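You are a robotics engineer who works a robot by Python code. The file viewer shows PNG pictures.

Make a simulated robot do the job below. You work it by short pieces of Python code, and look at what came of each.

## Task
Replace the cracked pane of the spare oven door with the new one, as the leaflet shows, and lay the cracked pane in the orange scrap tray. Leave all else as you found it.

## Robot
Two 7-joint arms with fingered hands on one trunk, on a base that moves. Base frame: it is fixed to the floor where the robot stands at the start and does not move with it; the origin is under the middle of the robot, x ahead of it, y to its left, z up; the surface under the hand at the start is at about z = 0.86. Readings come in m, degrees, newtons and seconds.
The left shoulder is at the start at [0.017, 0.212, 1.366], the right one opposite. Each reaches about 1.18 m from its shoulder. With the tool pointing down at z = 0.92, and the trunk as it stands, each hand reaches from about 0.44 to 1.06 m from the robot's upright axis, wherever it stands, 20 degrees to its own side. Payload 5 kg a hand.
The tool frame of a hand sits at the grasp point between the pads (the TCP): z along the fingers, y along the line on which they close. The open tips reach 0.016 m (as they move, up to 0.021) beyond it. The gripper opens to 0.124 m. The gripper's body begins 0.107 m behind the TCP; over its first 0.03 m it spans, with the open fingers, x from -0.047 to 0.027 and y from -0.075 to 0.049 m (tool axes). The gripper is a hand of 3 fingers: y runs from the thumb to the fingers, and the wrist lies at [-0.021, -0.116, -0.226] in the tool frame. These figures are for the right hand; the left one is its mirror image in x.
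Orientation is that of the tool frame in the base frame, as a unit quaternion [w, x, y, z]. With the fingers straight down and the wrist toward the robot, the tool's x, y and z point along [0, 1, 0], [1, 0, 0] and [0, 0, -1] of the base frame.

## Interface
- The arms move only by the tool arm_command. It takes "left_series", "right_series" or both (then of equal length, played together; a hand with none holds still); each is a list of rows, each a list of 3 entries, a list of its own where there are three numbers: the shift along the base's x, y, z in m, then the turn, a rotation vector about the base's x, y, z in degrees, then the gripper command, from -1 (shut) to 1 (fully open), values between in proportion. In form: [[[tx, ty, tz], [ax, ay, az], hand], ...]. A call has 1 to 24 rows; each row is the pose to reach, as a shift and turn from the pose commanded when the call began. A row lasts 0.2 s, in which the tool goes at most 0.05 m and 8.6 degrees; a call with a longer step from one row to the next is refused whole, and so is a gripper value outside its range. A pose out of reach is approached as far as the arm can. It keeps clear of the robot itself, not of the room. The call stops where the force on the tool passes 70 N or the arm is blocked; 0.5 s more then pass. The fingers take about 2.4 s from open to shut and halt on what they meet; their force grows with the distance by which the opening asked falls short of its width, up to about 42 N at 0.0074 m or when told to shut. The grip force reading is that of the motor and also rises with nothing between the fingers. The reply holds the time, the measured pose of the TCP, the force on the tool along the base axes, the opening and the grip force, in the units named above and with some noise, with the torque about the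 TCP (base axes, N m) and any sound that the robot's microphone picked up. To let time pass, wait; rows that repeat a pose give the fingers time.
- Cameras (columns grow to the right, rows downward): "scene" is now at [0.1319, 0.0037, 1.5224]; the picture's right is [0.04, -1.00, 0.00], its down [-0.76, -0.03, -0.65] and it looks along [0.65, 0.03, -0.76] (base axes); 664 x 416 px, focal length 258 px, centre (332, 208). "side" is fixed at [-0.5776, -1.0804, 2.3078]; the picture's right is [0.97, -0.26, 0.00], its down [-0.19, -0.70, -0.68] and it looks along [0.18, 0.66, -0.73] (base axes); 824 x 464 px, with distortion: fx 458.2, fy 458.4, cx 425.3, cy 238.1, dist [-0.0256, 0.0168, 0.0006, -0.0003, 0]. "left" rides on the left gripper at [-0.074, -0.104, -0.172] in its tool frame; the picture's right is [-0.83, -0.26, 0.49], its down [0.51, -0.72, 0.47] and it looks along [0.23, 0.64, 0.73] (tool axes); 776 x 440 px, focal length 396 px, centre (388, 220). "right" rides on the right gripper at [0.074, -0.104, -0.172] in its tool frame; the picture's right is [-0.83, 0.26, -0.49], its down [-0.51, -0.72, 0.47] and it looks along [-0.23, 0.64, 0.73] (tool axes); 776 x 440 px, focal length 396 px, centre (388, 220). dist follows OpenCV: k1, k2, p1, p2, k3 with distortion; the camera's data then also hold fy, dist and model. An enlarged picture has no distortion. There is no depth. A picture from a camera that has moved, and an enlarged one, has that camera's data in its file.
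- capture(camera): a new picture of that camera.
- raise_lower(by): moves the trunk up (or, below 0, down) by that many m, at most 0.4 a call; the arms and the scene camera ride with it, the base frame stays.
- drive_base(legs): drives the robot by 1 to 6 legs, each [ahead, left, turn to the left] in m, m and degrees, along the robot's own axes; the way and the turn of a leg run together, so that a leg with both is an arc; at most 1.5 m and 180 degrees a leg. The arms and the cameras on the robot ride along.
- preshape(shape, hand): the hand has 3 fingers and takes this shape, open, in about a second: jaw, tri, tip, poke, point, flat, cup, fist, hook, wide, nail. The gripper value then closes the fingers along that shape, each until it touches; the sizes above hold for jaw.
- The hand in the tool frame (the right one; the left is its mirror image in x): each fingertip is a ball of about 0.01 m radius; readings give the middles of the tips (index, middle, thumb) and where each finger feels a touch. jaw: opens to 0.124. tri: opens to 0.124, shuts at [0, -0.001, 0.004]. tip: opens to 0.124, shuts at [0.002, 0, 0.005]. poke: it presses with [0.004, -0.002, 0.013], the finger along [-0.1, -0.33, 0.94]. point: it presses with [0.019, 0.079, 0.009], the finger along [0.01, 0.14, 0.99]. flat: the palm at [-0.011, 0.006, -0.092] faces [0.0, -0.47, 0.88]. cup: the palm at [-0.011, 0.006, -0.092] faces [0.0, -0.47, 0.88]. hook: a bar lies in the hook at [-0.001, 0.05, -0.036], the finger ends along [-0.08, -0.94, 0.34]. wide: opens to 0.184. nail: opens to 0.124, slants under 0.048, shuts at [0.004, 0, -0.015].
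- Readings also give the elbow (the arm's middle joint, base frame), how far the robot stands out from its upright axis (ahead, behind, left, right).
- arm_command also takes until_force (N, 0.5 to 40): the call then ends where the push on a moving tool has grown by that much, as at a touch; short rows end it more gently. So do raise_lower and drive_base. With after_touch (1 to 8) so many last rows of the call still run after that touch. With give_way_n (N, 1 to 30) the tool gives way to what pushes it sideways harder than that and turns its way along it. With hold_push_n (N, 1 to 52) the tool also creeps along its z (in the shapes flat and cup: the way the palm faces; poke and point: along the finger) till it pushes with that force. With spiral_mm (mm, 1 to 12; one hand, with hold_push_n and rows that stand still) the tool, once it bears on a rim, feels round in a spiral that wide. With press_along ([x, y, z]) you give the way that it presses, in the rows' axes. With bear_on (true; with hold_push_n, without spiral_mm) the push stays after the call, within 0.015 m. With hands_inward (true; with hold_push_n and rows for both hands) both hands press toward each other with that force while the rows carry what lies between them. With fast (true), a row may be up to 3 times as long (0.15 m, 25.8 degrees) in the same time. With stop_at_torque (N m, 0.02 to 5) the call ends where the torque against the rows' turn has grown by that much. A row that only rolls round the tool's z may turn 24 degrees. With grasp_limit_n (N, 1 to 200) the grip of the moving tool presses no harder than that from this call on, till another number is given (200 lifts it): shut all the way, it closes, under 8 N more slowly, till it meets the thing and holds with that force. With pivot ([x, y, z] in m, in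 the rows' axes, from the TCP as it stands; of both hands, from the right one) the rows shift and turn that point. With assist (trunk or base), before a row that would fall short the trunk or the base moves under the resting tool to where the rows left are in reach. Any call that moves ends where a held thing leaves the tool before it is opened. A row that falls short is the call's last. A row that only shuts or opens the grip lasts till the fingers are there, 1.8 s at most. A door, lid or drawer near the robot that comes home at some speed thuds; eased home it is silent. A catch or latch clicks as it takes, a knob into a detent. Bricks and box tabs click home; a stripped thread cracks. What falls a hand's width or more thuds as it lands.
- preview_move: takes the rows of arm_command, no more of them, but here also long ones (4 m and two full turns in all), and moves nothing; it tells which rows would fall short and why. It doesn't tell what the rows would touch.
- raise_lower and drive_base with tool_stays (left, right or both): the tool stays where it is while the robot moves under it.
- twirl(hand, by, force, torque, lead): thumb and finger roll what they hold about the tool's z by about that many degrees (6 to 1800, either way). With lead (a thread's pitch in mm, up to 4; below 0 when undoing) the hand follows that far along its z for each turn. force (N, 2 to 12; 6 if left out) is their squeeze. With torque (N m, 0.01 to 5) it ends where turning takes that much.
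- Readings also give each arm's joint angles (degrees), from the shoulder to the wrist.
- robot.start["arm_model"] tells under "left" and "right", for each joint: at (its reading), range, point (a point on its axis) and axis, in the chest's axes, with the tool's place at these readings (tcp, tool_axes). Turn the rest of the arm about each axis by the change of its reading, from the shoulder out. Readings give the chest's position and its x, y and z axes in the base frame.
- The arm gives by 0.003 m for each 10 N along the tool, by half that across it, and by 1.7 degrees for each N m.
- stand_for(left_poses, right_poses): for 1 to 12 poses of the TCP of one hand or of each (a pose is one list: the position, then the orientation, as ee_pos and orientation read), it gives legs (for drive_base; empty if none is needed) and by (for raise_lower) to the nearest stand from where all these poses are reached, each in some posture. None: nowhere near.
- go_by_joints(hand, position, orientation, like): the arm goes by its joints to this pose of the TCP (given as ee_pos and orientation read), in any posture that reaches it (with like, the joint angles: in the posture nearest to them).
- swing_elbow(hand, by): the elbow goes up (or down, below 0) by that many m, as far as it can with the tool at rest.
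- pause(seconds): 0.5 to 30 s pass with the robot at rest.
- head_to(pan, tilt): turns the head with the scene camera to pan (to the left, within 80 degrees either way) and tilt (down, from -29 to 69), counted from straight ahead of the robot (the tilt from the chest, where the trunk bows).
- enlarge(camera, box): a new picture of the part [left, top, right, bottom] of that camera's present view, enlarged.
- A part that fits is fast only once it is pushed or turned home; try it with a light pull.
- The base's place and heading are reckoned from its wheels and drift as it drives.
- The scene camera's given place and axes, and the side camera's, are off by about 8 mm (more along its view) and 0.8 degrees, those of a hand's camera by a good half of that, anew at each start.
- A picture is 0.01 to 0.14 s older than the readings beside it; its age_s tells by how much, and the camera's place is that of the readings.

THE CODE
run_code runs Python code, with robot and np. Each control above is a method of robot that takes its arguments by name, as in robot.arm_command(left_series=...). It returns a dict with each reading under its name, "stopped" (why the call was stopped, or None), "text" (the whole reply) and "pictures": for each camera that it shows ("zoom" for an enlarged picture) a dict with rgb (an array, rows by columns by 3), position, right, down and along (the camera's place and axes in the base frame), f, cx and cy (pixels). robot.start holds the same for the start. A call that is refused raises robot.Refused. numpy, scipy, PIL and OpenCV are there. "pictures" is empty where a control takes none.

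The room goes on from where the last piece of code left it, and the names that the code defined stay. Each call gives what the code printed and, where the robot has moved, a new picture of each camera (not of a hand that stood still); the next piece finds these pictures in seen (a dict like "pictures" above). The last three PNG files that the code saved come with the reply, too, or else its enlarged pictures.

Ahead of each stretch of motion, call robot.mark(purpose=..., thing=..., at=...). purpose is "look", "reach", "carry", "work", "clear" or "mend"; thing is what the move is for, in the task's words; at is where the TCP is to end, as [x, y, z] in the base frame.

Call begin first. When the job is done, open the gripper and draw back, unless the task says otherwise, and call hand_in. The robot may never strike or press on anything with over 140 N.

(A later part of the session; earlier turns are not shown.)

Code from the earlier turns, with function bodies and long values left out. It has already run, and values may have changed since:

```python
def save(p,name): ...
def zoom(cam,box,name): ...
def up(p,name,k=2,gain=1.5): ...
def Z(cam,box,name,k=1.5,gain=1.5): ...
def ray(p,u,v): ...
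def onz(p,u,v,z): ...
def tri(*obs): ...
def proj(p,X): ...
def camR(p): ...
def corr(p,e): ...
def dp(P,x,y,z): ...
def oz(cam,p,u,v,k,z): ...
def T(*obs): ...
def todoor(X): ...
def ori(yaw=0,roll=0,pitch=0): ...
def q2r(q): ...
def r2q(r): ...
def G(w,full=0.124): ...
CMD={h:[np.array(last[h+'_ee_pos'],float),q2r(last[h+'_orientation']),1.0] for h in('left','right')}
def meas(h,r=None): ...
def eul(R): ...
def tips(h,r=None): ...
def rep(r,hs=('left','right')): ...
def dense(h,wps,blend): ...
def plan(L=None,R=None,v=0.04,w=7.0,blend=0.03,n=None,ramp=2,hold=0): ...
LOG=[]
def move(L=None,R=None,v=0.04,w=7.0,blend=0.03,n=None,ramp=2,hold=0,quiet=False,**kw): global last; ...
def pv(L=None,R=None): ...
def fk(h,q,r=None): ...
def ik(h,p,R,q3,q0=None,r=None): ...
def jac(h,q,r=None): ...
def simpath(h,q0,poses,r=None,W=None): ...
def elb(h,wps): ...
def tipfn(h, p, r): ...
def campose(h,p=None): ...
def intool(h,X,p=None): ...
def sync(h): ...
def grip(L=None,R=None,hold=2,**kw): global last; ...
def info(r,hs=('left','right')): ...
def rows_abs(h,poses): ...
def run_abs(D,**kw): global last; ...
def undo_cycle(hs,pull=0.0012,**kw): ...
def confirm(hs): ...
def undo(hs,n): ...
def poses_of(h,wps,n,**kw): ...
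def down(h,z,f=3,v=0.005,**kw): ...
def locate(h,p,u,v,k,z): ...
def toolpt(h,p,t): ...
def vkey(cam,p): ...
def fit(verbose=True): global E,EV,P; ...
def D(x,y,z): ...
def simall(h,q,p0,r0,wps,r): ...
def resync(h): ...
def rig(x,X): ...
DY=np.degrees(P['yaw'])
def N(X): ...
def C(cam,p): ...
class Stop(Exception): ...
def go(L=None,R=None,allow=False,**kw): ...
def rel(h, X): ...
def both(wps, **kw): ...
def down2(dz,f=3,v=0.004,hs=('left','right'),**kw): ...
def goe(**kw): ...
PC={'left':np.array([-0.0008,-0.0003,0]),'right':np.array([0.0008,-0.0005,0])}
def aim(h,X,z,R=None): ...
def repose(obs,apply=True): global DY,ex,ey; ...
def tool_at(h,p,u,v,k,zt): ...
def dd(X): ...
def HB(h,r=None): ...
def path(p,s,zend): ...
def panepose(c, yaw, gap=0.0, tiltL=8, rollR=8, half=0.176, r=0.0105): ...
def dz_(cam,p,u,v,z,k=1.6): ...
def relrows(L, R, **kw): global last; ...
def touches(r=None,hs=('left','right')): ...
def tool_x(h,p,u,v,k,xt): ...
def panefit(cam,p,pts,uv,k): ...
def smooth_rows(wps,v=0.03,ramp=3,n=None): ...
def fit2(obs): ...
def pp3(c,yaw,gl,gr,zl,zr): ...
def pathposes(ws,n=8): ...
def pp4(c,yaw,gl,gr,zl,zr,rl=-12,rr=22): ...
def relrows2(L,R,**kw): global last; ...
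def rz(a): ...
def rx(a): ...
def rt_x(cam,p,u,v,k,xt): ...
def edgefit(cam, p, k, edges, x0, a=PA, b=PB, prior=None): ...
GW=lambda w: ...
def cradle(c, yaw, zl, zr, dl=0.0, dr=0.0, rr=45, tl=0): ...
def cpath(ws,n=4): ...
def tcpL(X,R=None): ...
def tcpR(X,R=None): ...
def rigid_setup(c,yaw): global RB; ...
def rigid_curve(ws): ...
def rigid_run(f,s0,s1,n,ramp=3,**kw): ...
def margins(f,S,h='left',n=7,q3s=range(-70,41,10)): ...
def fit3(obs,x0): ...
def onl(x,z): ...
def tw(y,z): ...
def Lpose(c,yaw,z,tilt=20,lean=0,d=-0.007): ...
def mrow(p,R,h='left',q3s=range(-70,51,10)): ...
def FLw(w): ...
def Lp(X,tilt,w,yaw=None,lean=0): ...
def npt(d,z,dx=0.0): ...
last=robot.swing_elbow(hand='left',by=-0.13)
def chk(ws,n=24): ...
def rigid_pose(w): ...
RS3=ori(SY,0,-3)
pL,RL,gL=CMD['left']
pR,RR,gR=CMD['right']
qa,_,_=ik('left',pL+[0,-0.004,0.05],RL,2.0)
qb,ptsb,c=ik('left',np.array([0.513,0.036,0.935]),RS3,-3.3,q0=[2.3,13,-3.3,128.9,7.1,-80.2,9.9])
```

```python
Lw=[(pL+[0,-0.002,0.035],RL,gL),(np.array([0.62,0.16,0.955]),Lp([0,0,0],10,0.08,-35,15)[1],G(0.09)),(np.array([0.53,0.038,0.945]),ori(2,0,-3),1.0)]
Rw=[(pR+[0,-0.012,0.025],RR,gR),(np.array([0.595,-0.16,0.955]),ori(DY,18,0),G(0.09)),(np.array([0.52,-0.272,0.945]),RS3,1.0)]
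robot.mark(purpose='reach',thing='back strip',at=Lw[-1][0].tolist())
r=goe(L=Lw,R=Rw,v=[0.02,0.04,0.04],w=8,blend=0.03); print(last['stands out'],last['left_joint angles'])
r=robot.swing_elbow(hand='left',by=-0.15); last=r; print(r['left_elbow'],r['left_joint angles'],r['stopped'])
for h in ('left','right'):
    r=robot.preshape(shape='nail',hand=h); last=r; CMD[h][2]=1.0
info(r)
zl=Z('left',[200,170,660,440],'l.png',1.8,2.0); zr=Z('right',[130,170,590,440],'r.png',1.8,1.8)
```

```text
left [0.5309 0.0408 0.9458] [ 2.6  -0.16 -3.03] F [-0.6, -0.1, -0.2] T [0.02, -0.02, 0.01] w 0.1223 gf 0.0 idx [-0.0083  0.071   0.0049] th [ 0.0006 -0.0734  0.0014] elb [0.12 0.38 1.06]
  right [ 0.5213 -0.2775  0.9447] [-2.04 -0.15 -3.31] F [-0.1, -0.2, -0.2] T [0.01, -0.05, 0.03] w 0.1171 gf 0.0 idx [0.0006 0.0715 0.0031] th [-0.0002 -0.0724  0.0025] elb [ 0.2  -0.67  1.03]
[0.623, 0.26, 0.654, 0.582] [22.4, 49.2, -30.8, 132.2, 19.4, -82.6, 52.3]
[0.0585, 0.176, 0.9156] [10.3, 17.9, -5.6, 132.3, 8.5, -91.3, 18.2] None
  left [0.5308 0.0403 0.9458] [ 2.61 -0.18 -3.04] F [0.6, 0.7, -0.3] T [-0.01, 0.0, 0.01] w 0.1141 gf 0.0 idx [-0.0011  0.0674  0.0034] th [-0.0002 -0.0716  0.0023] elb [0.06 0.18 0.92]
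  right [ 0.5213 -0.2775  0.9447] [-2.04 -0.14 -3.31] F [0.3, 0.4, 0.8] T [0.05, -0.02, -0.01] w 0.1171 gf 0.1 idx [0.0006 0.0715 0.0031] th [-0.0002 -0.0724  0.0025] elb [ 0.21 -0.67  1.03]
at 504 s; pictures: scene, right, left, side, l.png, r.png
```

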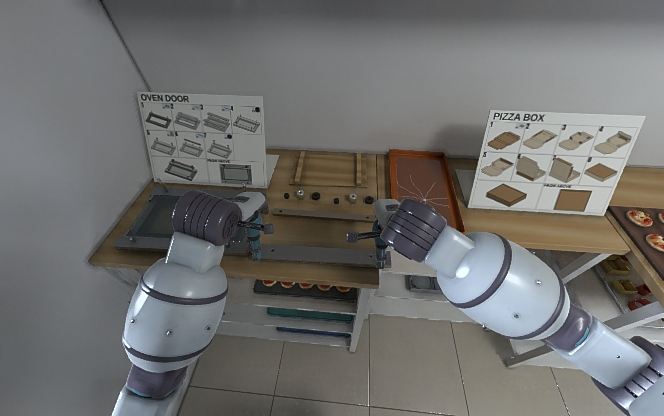

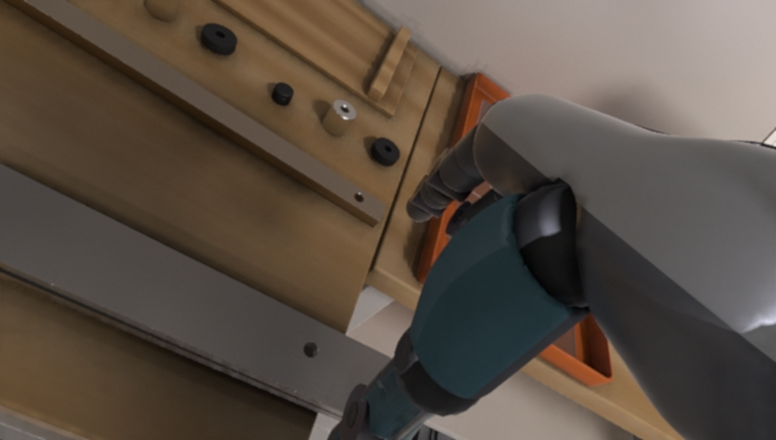

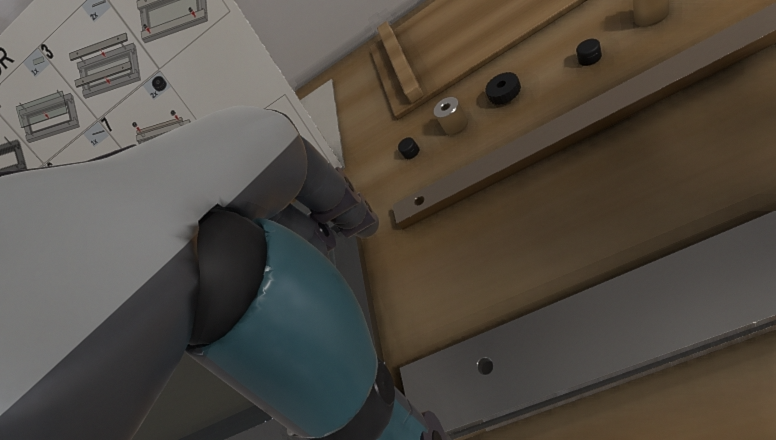

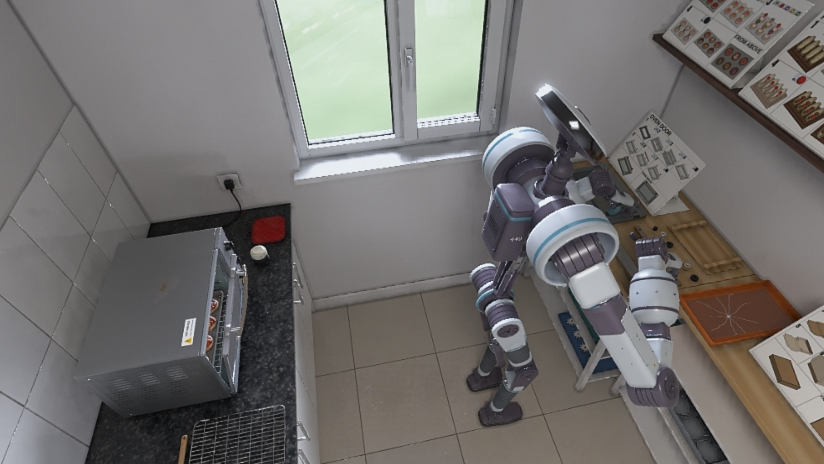

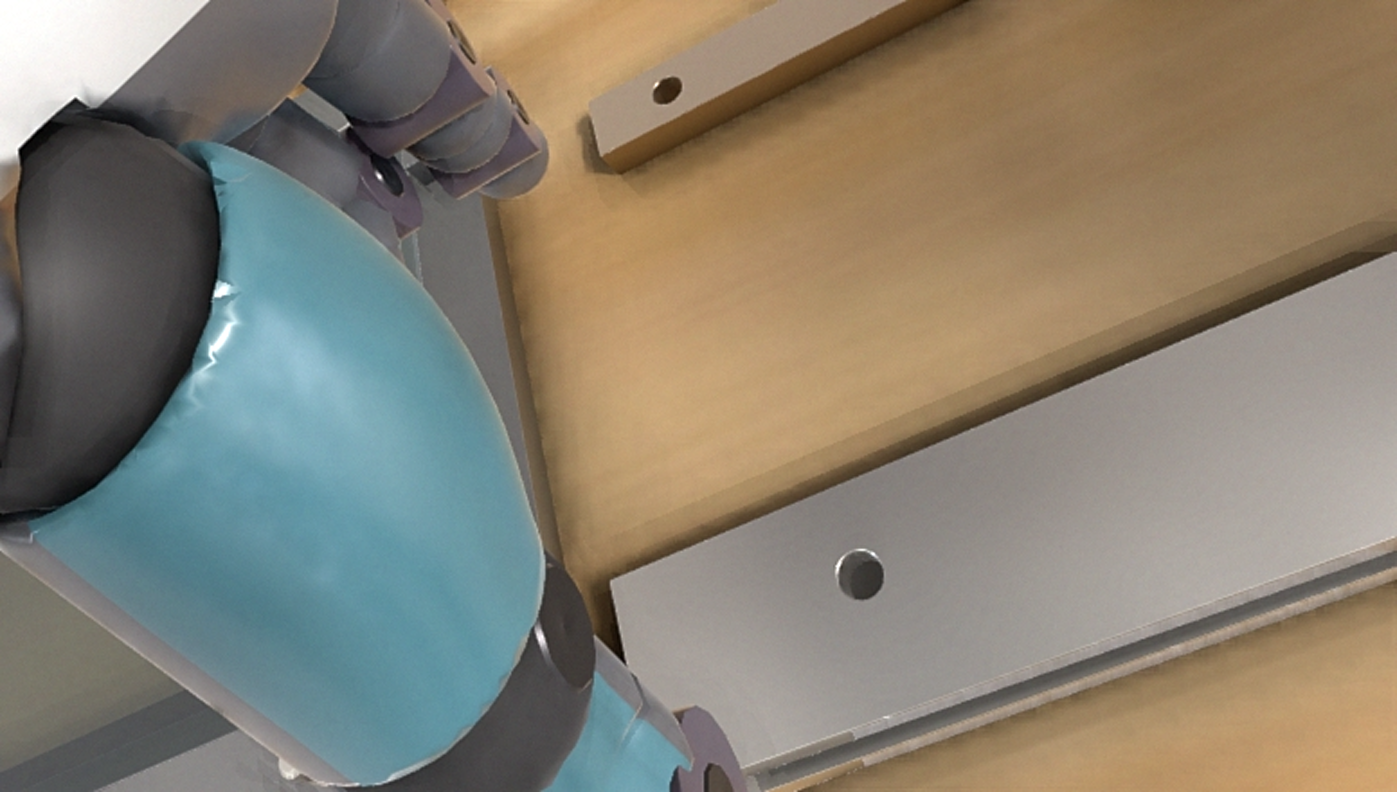

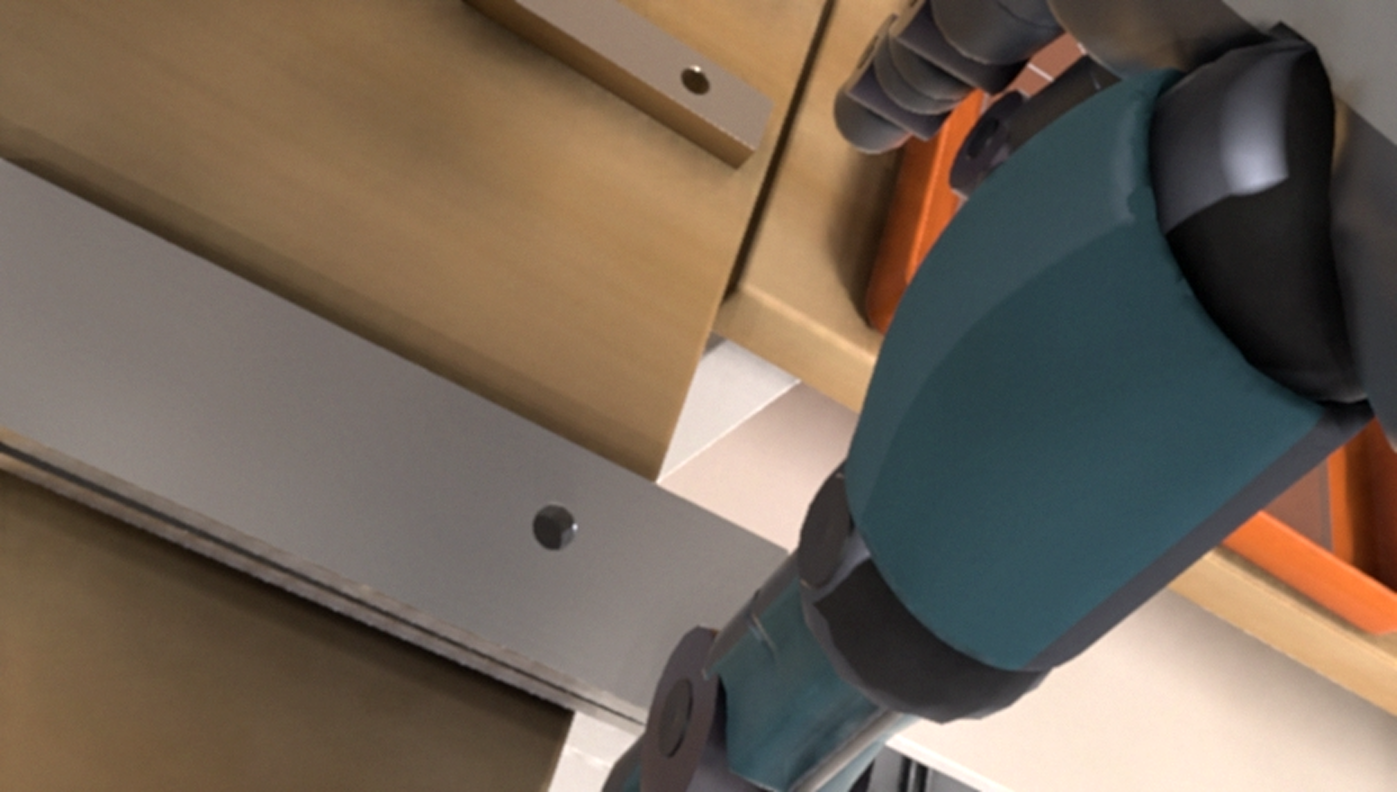

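```python
for z in (0.870,0.872,0.874):
    hl=oz('left',zl,860,574,1.8,z); hr=oz('right',zr,555,526,1.8,z)
    print(z,'holes',hl,hr,np.linalg.norm(hl-hr).round(4))
    print('  L far',oz('left',zl,611,580,1.8,z),oz('left',zl,1396,252,1.8,z),'near',oz('left',zl,750,768,1.8,z),oz('left',zl,1396,537,1.8,z))
    print('  R far',oz('right',zr,785,549,1.8,z),oz('right',zr,0,158,1.8,z),'near',oz('right',zr,645,708,1.8,z),oz('right',zr,0,427,1.8,z))
print('lower near edge',oz('left',zl,1396,566,1.8,0.866),oz('left',zl,860,762,1.8,0.866),oz('right',zr,0,455,1.8,0.866),oz('right',zr,640,724,1.8,0.866))
for h in ('left','right'): print(h,CMD[h][0],meas(h)[0],campose(h)[0])
print(PC)
```

```text
0.87 holes [0.516 0.019 0.87 ] [ 0.5096 -0.2634  0.87  ] 0.2825
  L far [0.5363 0.0744 0.87  ] [ 0.5326 -0.0997  0.87  ] near [0.4896 0.0539 0.87  ] [ 0.4875 -0.0703  0.87  ]
  R far [ 0.5271 -0.3183  0.87  ] [ 0.5316 -0.1314  0.87  ] near [ 0.4826 -0.2944  0.87  ] [ 0.4851 -0.1614  0.87  ]
0.872 holes [0.5153 0.0186 0.872 ] [ 0.5088 -0.2629  0.872 ] 0.2816
  L far [0.5354 0.0735 0.872 ] [ 0.5317 -0.0992  0.872 ] near [0.4891 0.0531 0.872 ] [ 0.487 -0.07   0.872]
  R far [ 0.5261 -0.3173  0.872 ] [ 0.5306 -0.132   0.872 ] near [ 0.482  -0.2936  0.872 ] [ 0.4845 -0.1617  0.872 ]
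0.874 holes [0.5146 0.0181 0.874 ] [ 0.5079 -0.2623  0.874 ] 0.2805
  L far [0.5345 0.0726 0.874 ] [ 0.5309 -0.0986  0.874 ] near [0.4886 0.0524 0.874 ] [ 0.4866 -0.0697  0.874 ]
  R far [ 0.5251 -0.3163  0.874 ] [ 0.5296 -0.1325  0.874 ] near [ 0.4814 -0.2928  0.874 ] [ 0.4838 -0.162   0.874 ]
lower near edge [ 0.4842 -0.0681  0.866 ] [0.4847 0.0331 0.866 ] [ 0.482  -0.1636  0.866 ] [ 0.4805 -0.2958  0.866 ]
left [0.53  0.038 0.945] [0.5314 0.0418 0.9466] [0.5308 0.0403 0.9458]
right [ 0.52  -0.272  0.945] [ 0.5208 -0.2765  0.9462] [ 0.5213 -0.2775  0.9447]
{'left': array([-0.002 , -0.0005,  0.003 ]), 'right': array([ 0.002 , -0.0008,  0.003 ])}
at 506 s; pictures: none, as the robot has not moved
```

```python
for h in ('left','right'): resync(h)
RS2=ori(DY,0,-3)
tl=np.array([0.5118,0.0320,0.868]); tr=np.array([0.5050,-0.2755,0.868])
robot.mark(purpose='reach',thing='back strip',at=[0.5118,0.032,0.862])
r=goe(L=[(tl+[0.002,0.001,0.03],RS2,G(0.062)),(tl,RS2,G(0.050))],R=[(tr+[0.002,0,0.03],RS2,G(0.062)),(tr,RS2,G(0.050))],v=[0.015,0.008],blend=0.01,hold=1); touches()
zl=Z('left',[330,220,500,400],'l.png',1.6,2.0); zr=Z('right',[290,210,460,390],'r.png',1.6,1.8)
for h in ('left','right'): print(h,CMD[h][0],meas(h)[0],campose(h)[0])
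```

```text
left [0.5118 0.0336 0.868 ] [-1.3   0.02 -2.92] F [0.9, -0.3, 0.5] T [0.01, -0.01, 0.03] w 0.0408 gf 8.3 idx [-0.0039  0.0274 -0.0121] th [-0.0033 -0.0295 -0.014 ] elb [-0.    0.18  0.91]
  right [ 0.5045 -0.2761  0.8672] [-1.05  0.41 -2.71] F [0.3, 0.3, 0.2] T [0.0, 0.0, 0.0] w 0.0527 gf 5.3 idx [ 0.0018  0.034  -0.0103] th [ 0.0027 -0.0331 -0.0131] elb [ 0.17 -0.68  1.01]
   > left_touch: [[0.0004, 0.0231, -0.004], -, [-0.0005, -0.0224, -0.0052]]
   left touch [0.5351 0.033  0.874 ] offset [-3.8  4.4 -8.3] elev -55.1
   left touch [0.4896 0.0331 0.873 ] offset [ 7.6  2.6 -8.4] elev -46.4
left [0.5118 0.032  0.868 ] [0.5122 0.0331 0.8689] [0.5118 0.0336 0.868 ]
right [ 0.505  -0.2755  0.868 ] [ 0.5054 -0.2741  0.8697] [ 0.5045 -0.2761  0.8672]
at 512 s; pictures: scene, right, left, side, l.png, r.png
```

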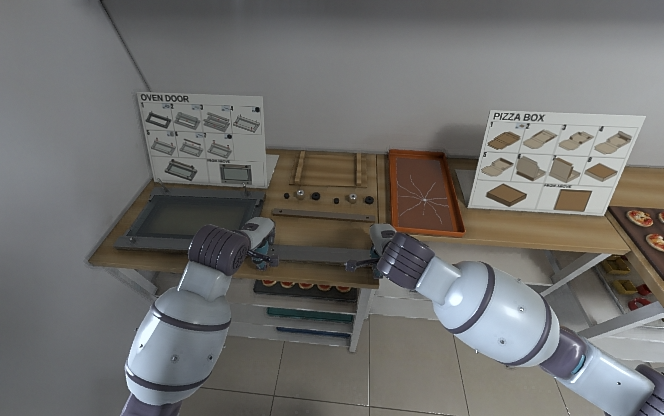

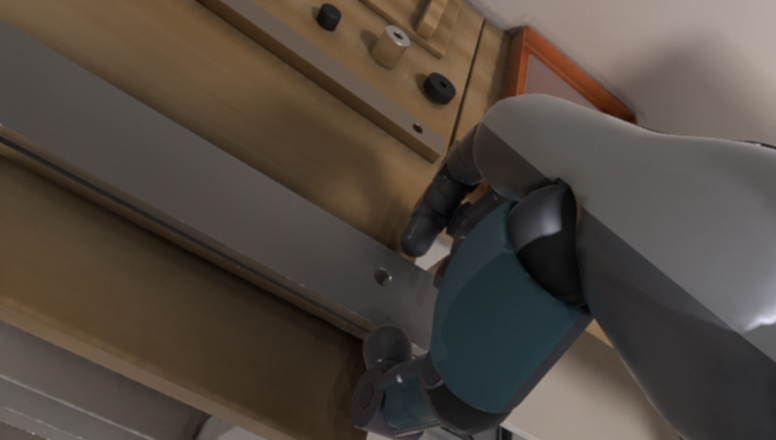

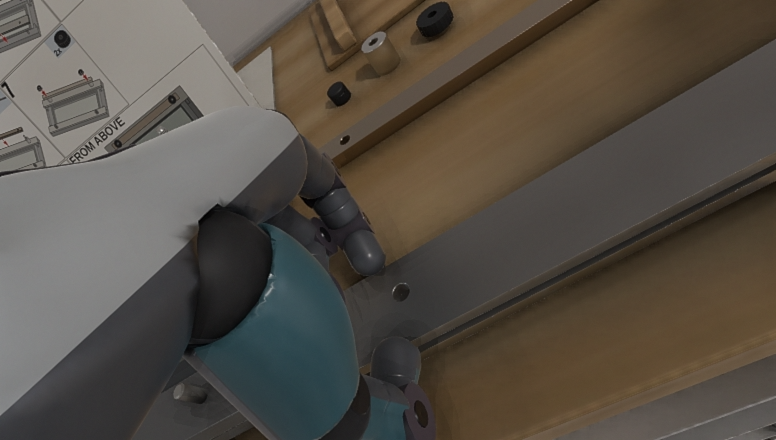

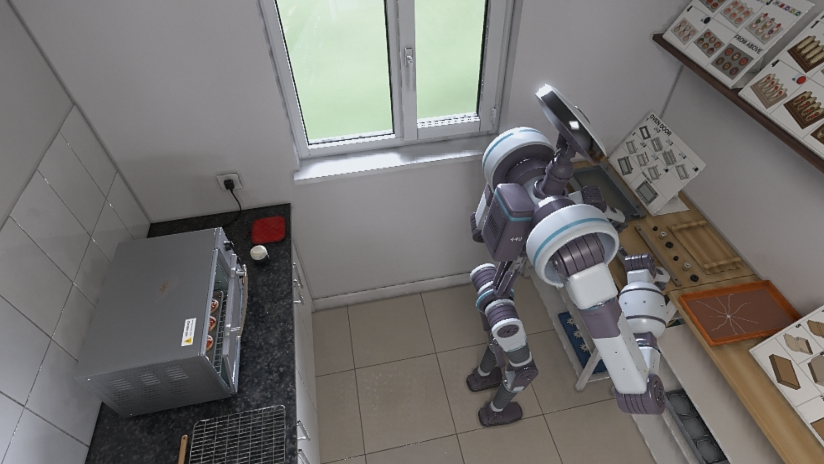

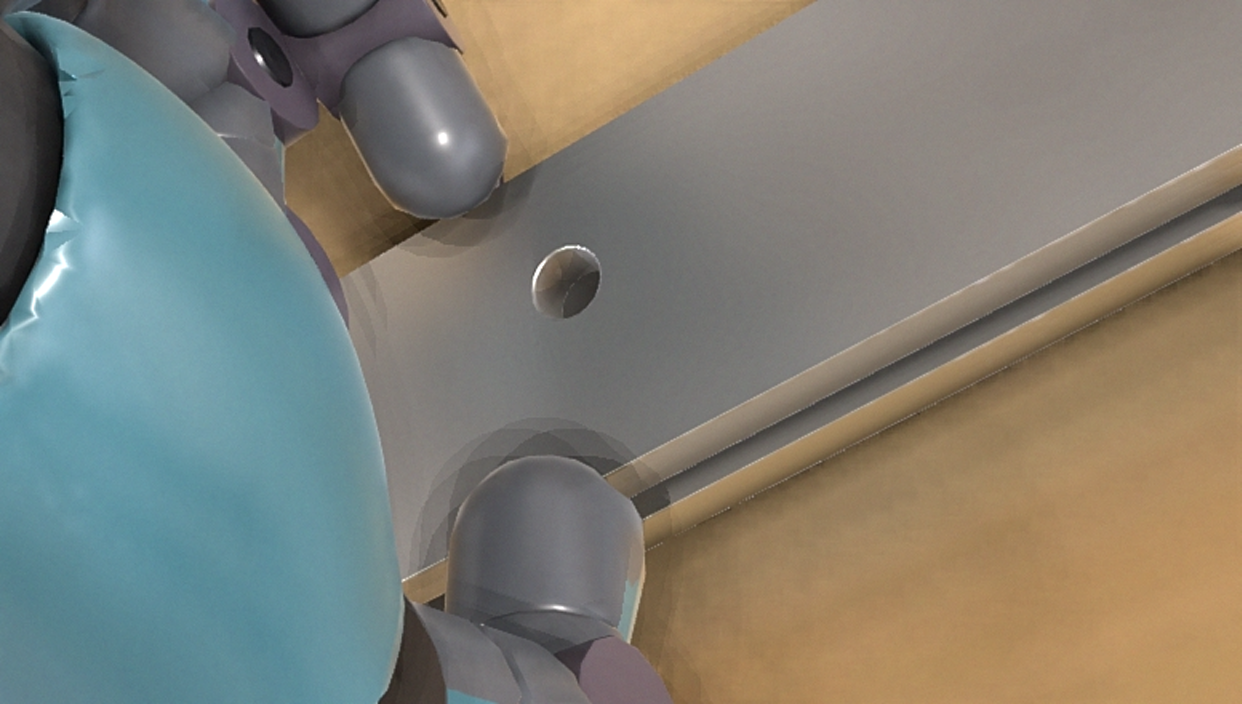

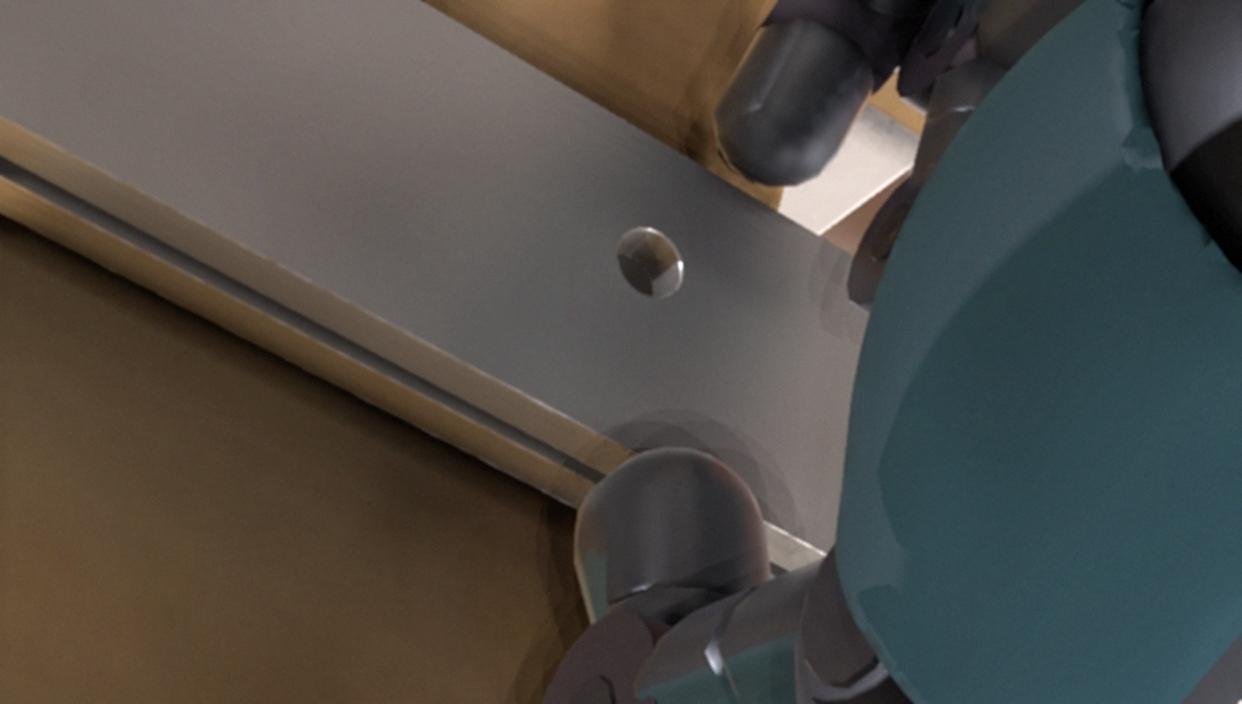

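```python
for zt in (-0.008,-0.005,-0.002):
    a=[tool_at('left',zl,u,v,1.6,zt) for u,v in [(340,280),(815,0),(403,580),(1240,146),(566,282)]]
    b=[tool_at('right',zr,u,v,1.6,zt) for u,v in [(820,236),(422,0),(826,553),(0,117),(650,262)]]
    print(zt,'L',a,'\n   R',b)
print(last['text'])
```

```text
-0.008 L [array([ 0.0173,  0.0215, -0.008 ]), array([-0.0581,  0.022 , -0.008 ]), array([ 0.018 , -0.0213, -0.008 ]), array([-0.0897, -0.0213, -0.008 ]), array([-0.014 ,  0.0038, -0.008 ])] 
   R [array([-0.0095,  0.0206, -0.008 ]), array([ 0.0553,  0.0209, -0.008 ]), array([-0.0209, -0.022 , -0.008 ]), array([ 0.0901, -0.0221, -0.008 ]), array([ 0.0136,  0.0028, -0.008 ])]
-0.005 L [array([ 0.0189,  0.0236, -0.005 ]), array([-0.0578,  0.0242, -0.005 ]), array([ 0.0197, -0.0199, -0.005 ]), array([-0.09  , -0.0199, -0.005 ]), array([-0.013 ,  0.0056, -0.005 ])] 
   R [array([-0.011 ,  0.0229, -0.005 ]), array([ 0.055 ,  0.0232, -0.005 ]), array([-0.0226, -0.0204, -0.005 ]), array([ 0.0904, -0.0206, -0.005 ]), array([ 0.0125,  0.0048, -0.005 ])]
-0.002 L [array([ 0.0206,  0.0258, -0.002 ]), array([-0.0576,  0.0263, -0.002 ]), array([ 0.0214, -0.0186, -0.002 ]), array([-0.0903, -0.0186, -0.002 ]), array([-0.0119,  0.0074, -0.002 ])] 
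   R [array([-0.0125,  0.0252, -0.002 ]), array([ 0.0547,  0.0255, -0.002 ]), array([-0.0243, -0.0189, -0.002 ]), array([ 0.0907, -0.0191, -0.002 ]), array([ 0.0114,  0.0068, -0.002 ])]
clock: 512.4
left_ee_pos: [0.5122, 0.0331, 0.8689]
left_orientation: [0.018, 0.715, 0.699, 0.017]
left_force: [0.9, -0.3, 0.5]
left_wrist_torque: [0.01, -0.01, 0.03]
left_grip_width: 0.0408
left_gripper_force: 8.3
left_shape: nail
left_fingertips: [[-0.0039, 0.0274, -0.0121], [0.0129, -0.0041, -0.0633], [-0.0033, -0.0295, -0.014]]
left_touch: [[0.0004, 0.0231, -0.004], -, [-0.0005, -0.0224, -0.0052]]
left_joint angles: [2.8, 18.5, -7.0, 128.5, 8.2, -79.5, 16.0]
left_elbow: [-0.0049, 0.176, 0.913]
right_ee_pos: [0.5054, -0.2741, 0.8697]
right_orientation: [0.014, 0.714, 0.7, 0.018]
right_force: [0.3, 0.3, 0.2]
right_wrist_torque: [0.0, 0.0, 0.0]
right_grip_width: 0.0527
right_gripper_force: 5.3
right_shape: nail
right_fingertips: [[0.0018, 0.034, -0.0103], [-0.0134, -0.0041, -0.057], [0.0027, -0.0331, -0.0131]]
right_joint angles: [29.6, 39.6, -52.8, 127.8, 5.4, -84.9, 62.5]
right_elbow: [0.1657, -0.6761, 1.0131]
left joints allow a turn about the tool's z of: [250.0, -40.0]
right joints allow a turn about the tool's z of: [90.0, -260.0]
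trunk travel left (down, up): [-0.552, 0.011]
robot x, y, heading: [0.0033, -0.1825, -0.0]
stands out: [0.586, 0.26, 0.437, 0.587]
chest position: [-0.0047, -0.181, 1.3717]
chest axes: [[0.9862, -0.0023, -0.1655], [0.0023, 1.0, 0.0], [0.1655, -0.0004, 0.9862]]
head pan, tilt: [2.5, 49.5]
stops so far: 1
at 512 s; pictures: none, as the robot has not moved
```

```python
pL,RL,gL=CMD['left']; pR,RR,gR=CMD['right']
dz=np.array([0,0,-0.0053])
Ls=[(pL,RL,G(0.054)),(pL+dz*0.3,RL,G(0.054)),(pL+dz*0.7,RL,G(0.054)),(pL+dz,RL,G(0.054))]
Rs=[(pR,RR,gR),(pR+dz*0.3,RR,gR),(pR+dz*0.7,RR,gR),(pR+dz,RR,gR)]
r=run_abs({'left':Ls,'right':Rs},grasp_limit_n=10); info(r); touches()
r=grip(L=G(0.028),R=G(0.028),grasp_limit_n=10); info(r); touches()
zl=Z('left',[330,220,500,400],'l.png',1.6,2.0); zr=Z('right',[290,210,460,390],'r.png',1.6,1.8)
```

```text
left [0.5116 0.0311 0.8685] [-1.23  0.17 -2.58] F [1.3, -0.4, 12.5] T [0.11, 0.5, 0.05] w 0.0567 gf 0.1 idx [-0.002   0.0368 -0.0101] th [ 0.0021 -0.0431 -0.006 ] elb [-0.    0.18  0.91]
  right [ 0.5038 -0.2759  0.8627] [-0.96  0.32 -2.52] F [0.2, -0.3, 0.7] T [-0.02, -0.01, -0.01] w 0.0502 gf 0.1 idx [ 0.0028  0.0348 -0.0131] th [ 0.0037 -0.0363 -0.0151] elb [ 0.16 -0.68  1.01]
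   > left_touch: [-, -, [0.0074, -0.0406, 0.0068]]
   left touch [0.4726 0.0393 0.8603] offset [  3.1   5.2 -12.7] elev -64.3
  left [0.5125 0.0322 0.8633] [-1.52 -0.1  -3.52] F [0.32, -0.03, 3.32] T [-0.03, -0.18, -0.06] w 0.0364 gf 10.2 idx [-0.0043  0.0269 -0.014 ] th [-0.0027 -0.0307 -0.0163] elb [-0.01  0.18  0.91]
  right [ 0.505  -0.2737  0.8663] [-0.94  0.39 -2.78] F [-0.26, -0.19, 2.35] T [-0.01, 0.01, 0.01] w 0.0383 gf 4.7 idx [ 0.0035  0.0291 -0.0144] th [ 0.0038 -0.0312 -0.0168] elb [ 0.17 -0.68  1.01]
   > left_touch: [[-0.0014, 0.0211, -0.0085], -, [-0.0035, -0.0232, -0.0148]]
   > right_touch: [[0.0035, 0.0236, -0.0087], -, [-0.0011, -0.0218, -0.0079]]
   left touch [0.5305 0.0294 0.8756] offset [-5.4  3.  -5.8] elev -43.4
   left touch [0.4859 0.0284 0.8793] offset [ 7.6 -1.  -1. ] elev -7.8
   right touch [ 0.5283 -0.2717  0.8752] offset [-5.2  0.1 -6. ] elev -48.7
   right touch [ 0.4829 -0.2756  0.8723] offset [ 9.7 -5.  -8.5] elev -37.8
at 516 s; pictures: scene, right, left, side, l.png, r.png
```

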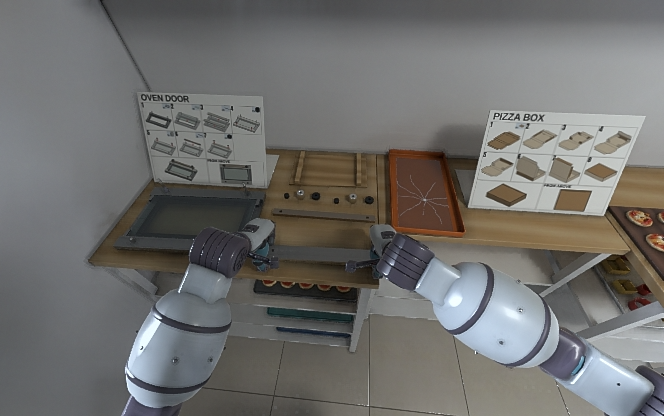

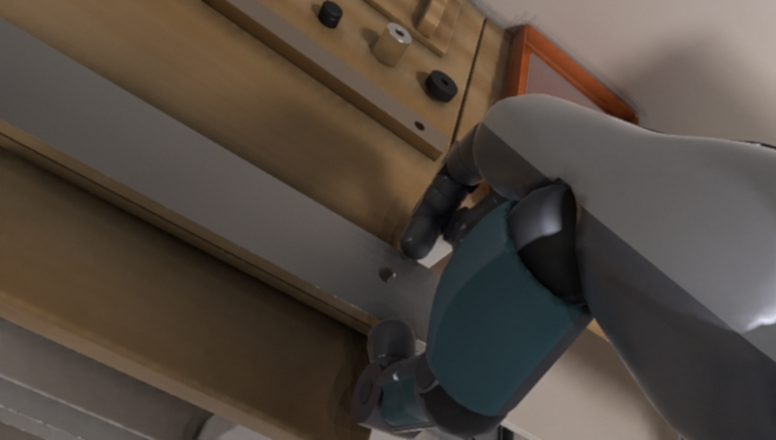

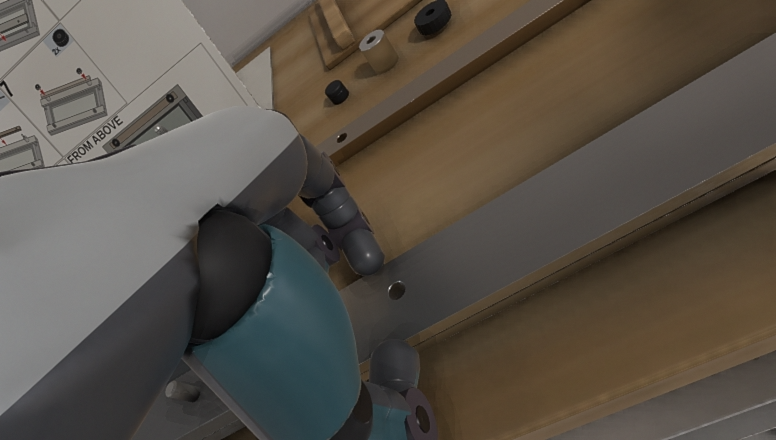

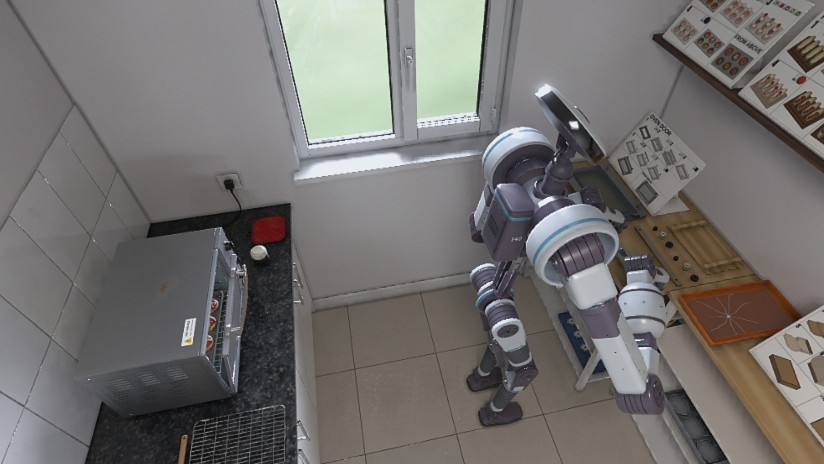

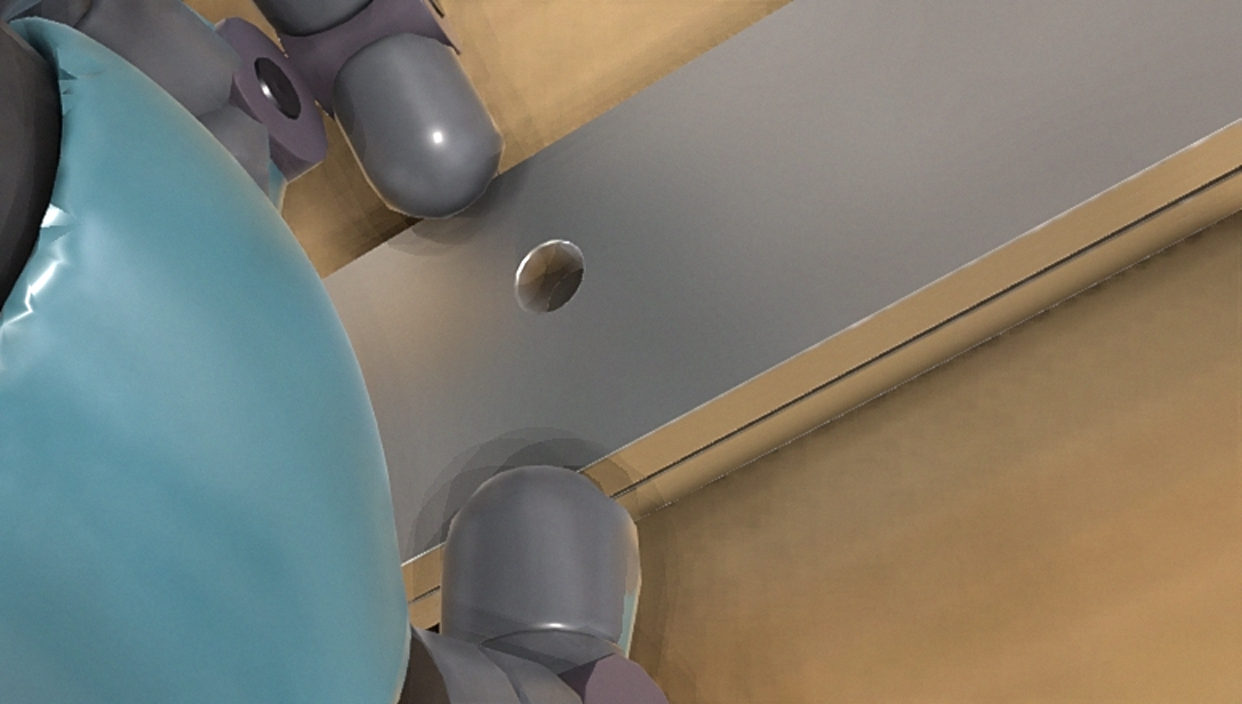

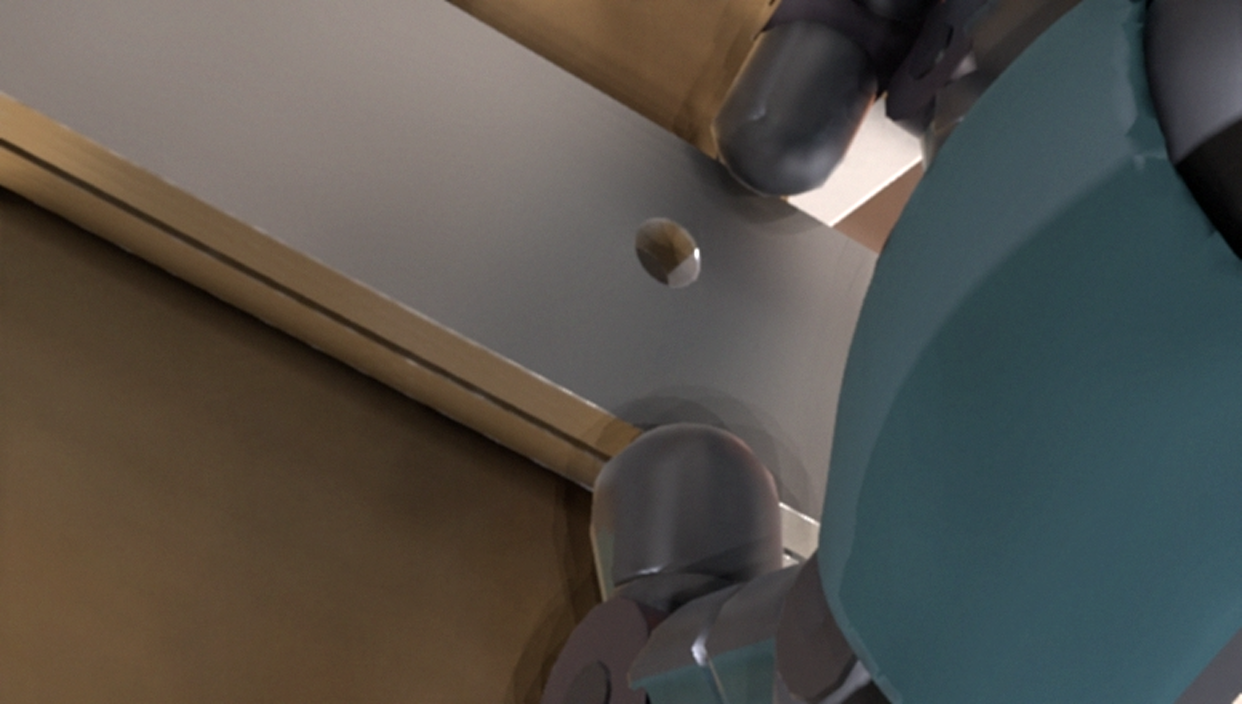

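```python
robot.mark(purpose='carry',thing='back strip',at=(CMD['left'][0]+[0,0,0.022]).tolist())
r=both([(0,0,0.022)],v=0.007,ramp=1,hold=1); touches()
zl=Z('left',[330,220,500,400],'l.png',1.6,2.0); zr=Z('right',[290,210,460,390],'r.png',1.6,1.8)
```

```text
left [0.5121 0.032  0.8823] [-1.48  0.04 -3.24] F [0.4, 0.5, -1.5] T [-0.02, -0.12, -0.06] w 0.0356 gf 10.0 idx [-0.0032  0.029  -0.0142] th [-0.0027 -0.0307 -0.0163] elb [0.01 0.18 0.91]
  right [ 0.5056 -0.2745  0.8837] [-0.93  0.39 -2.51] F [0.0, -1.4, -0.9] T [0.03, 0.09, 0.04] w 0.0368 gf 9.2 idx [ 0.0034  0.0286 -0.0127] th [ 0.0033 -0.03   -0.0156] elb [ 0.17 -0.68  1.02]
   > left_touch: [[0.0002, 0.0231, -0.0062], -, [-0.0025, -0.0222, -0.0156]]
   > right_touch: [[-0.0022, 0.0227, -0.0053], -, [-0.0008, -0.0216, -0.0079]]
   left touch [0.5339 0.0311 0.892 ] offset [-5.3  3.5 -8.3] elev -52.5
   left touch [0.4881 0.0294 0.8988] offset [ 8.5  0.  -0.2] elev -1.4
   right touch [ 0.5289 -0.2774  0.8922] offset [-5.7 -5.5 -7.7] elev -44.3
   right touch [ 0.4846 -0.2753  0.893 ] offset [ 8.6 -4.2 -7.4] elev -37.4
at 518 s; pictures: scene, right, left, side, l.png, r.png
```

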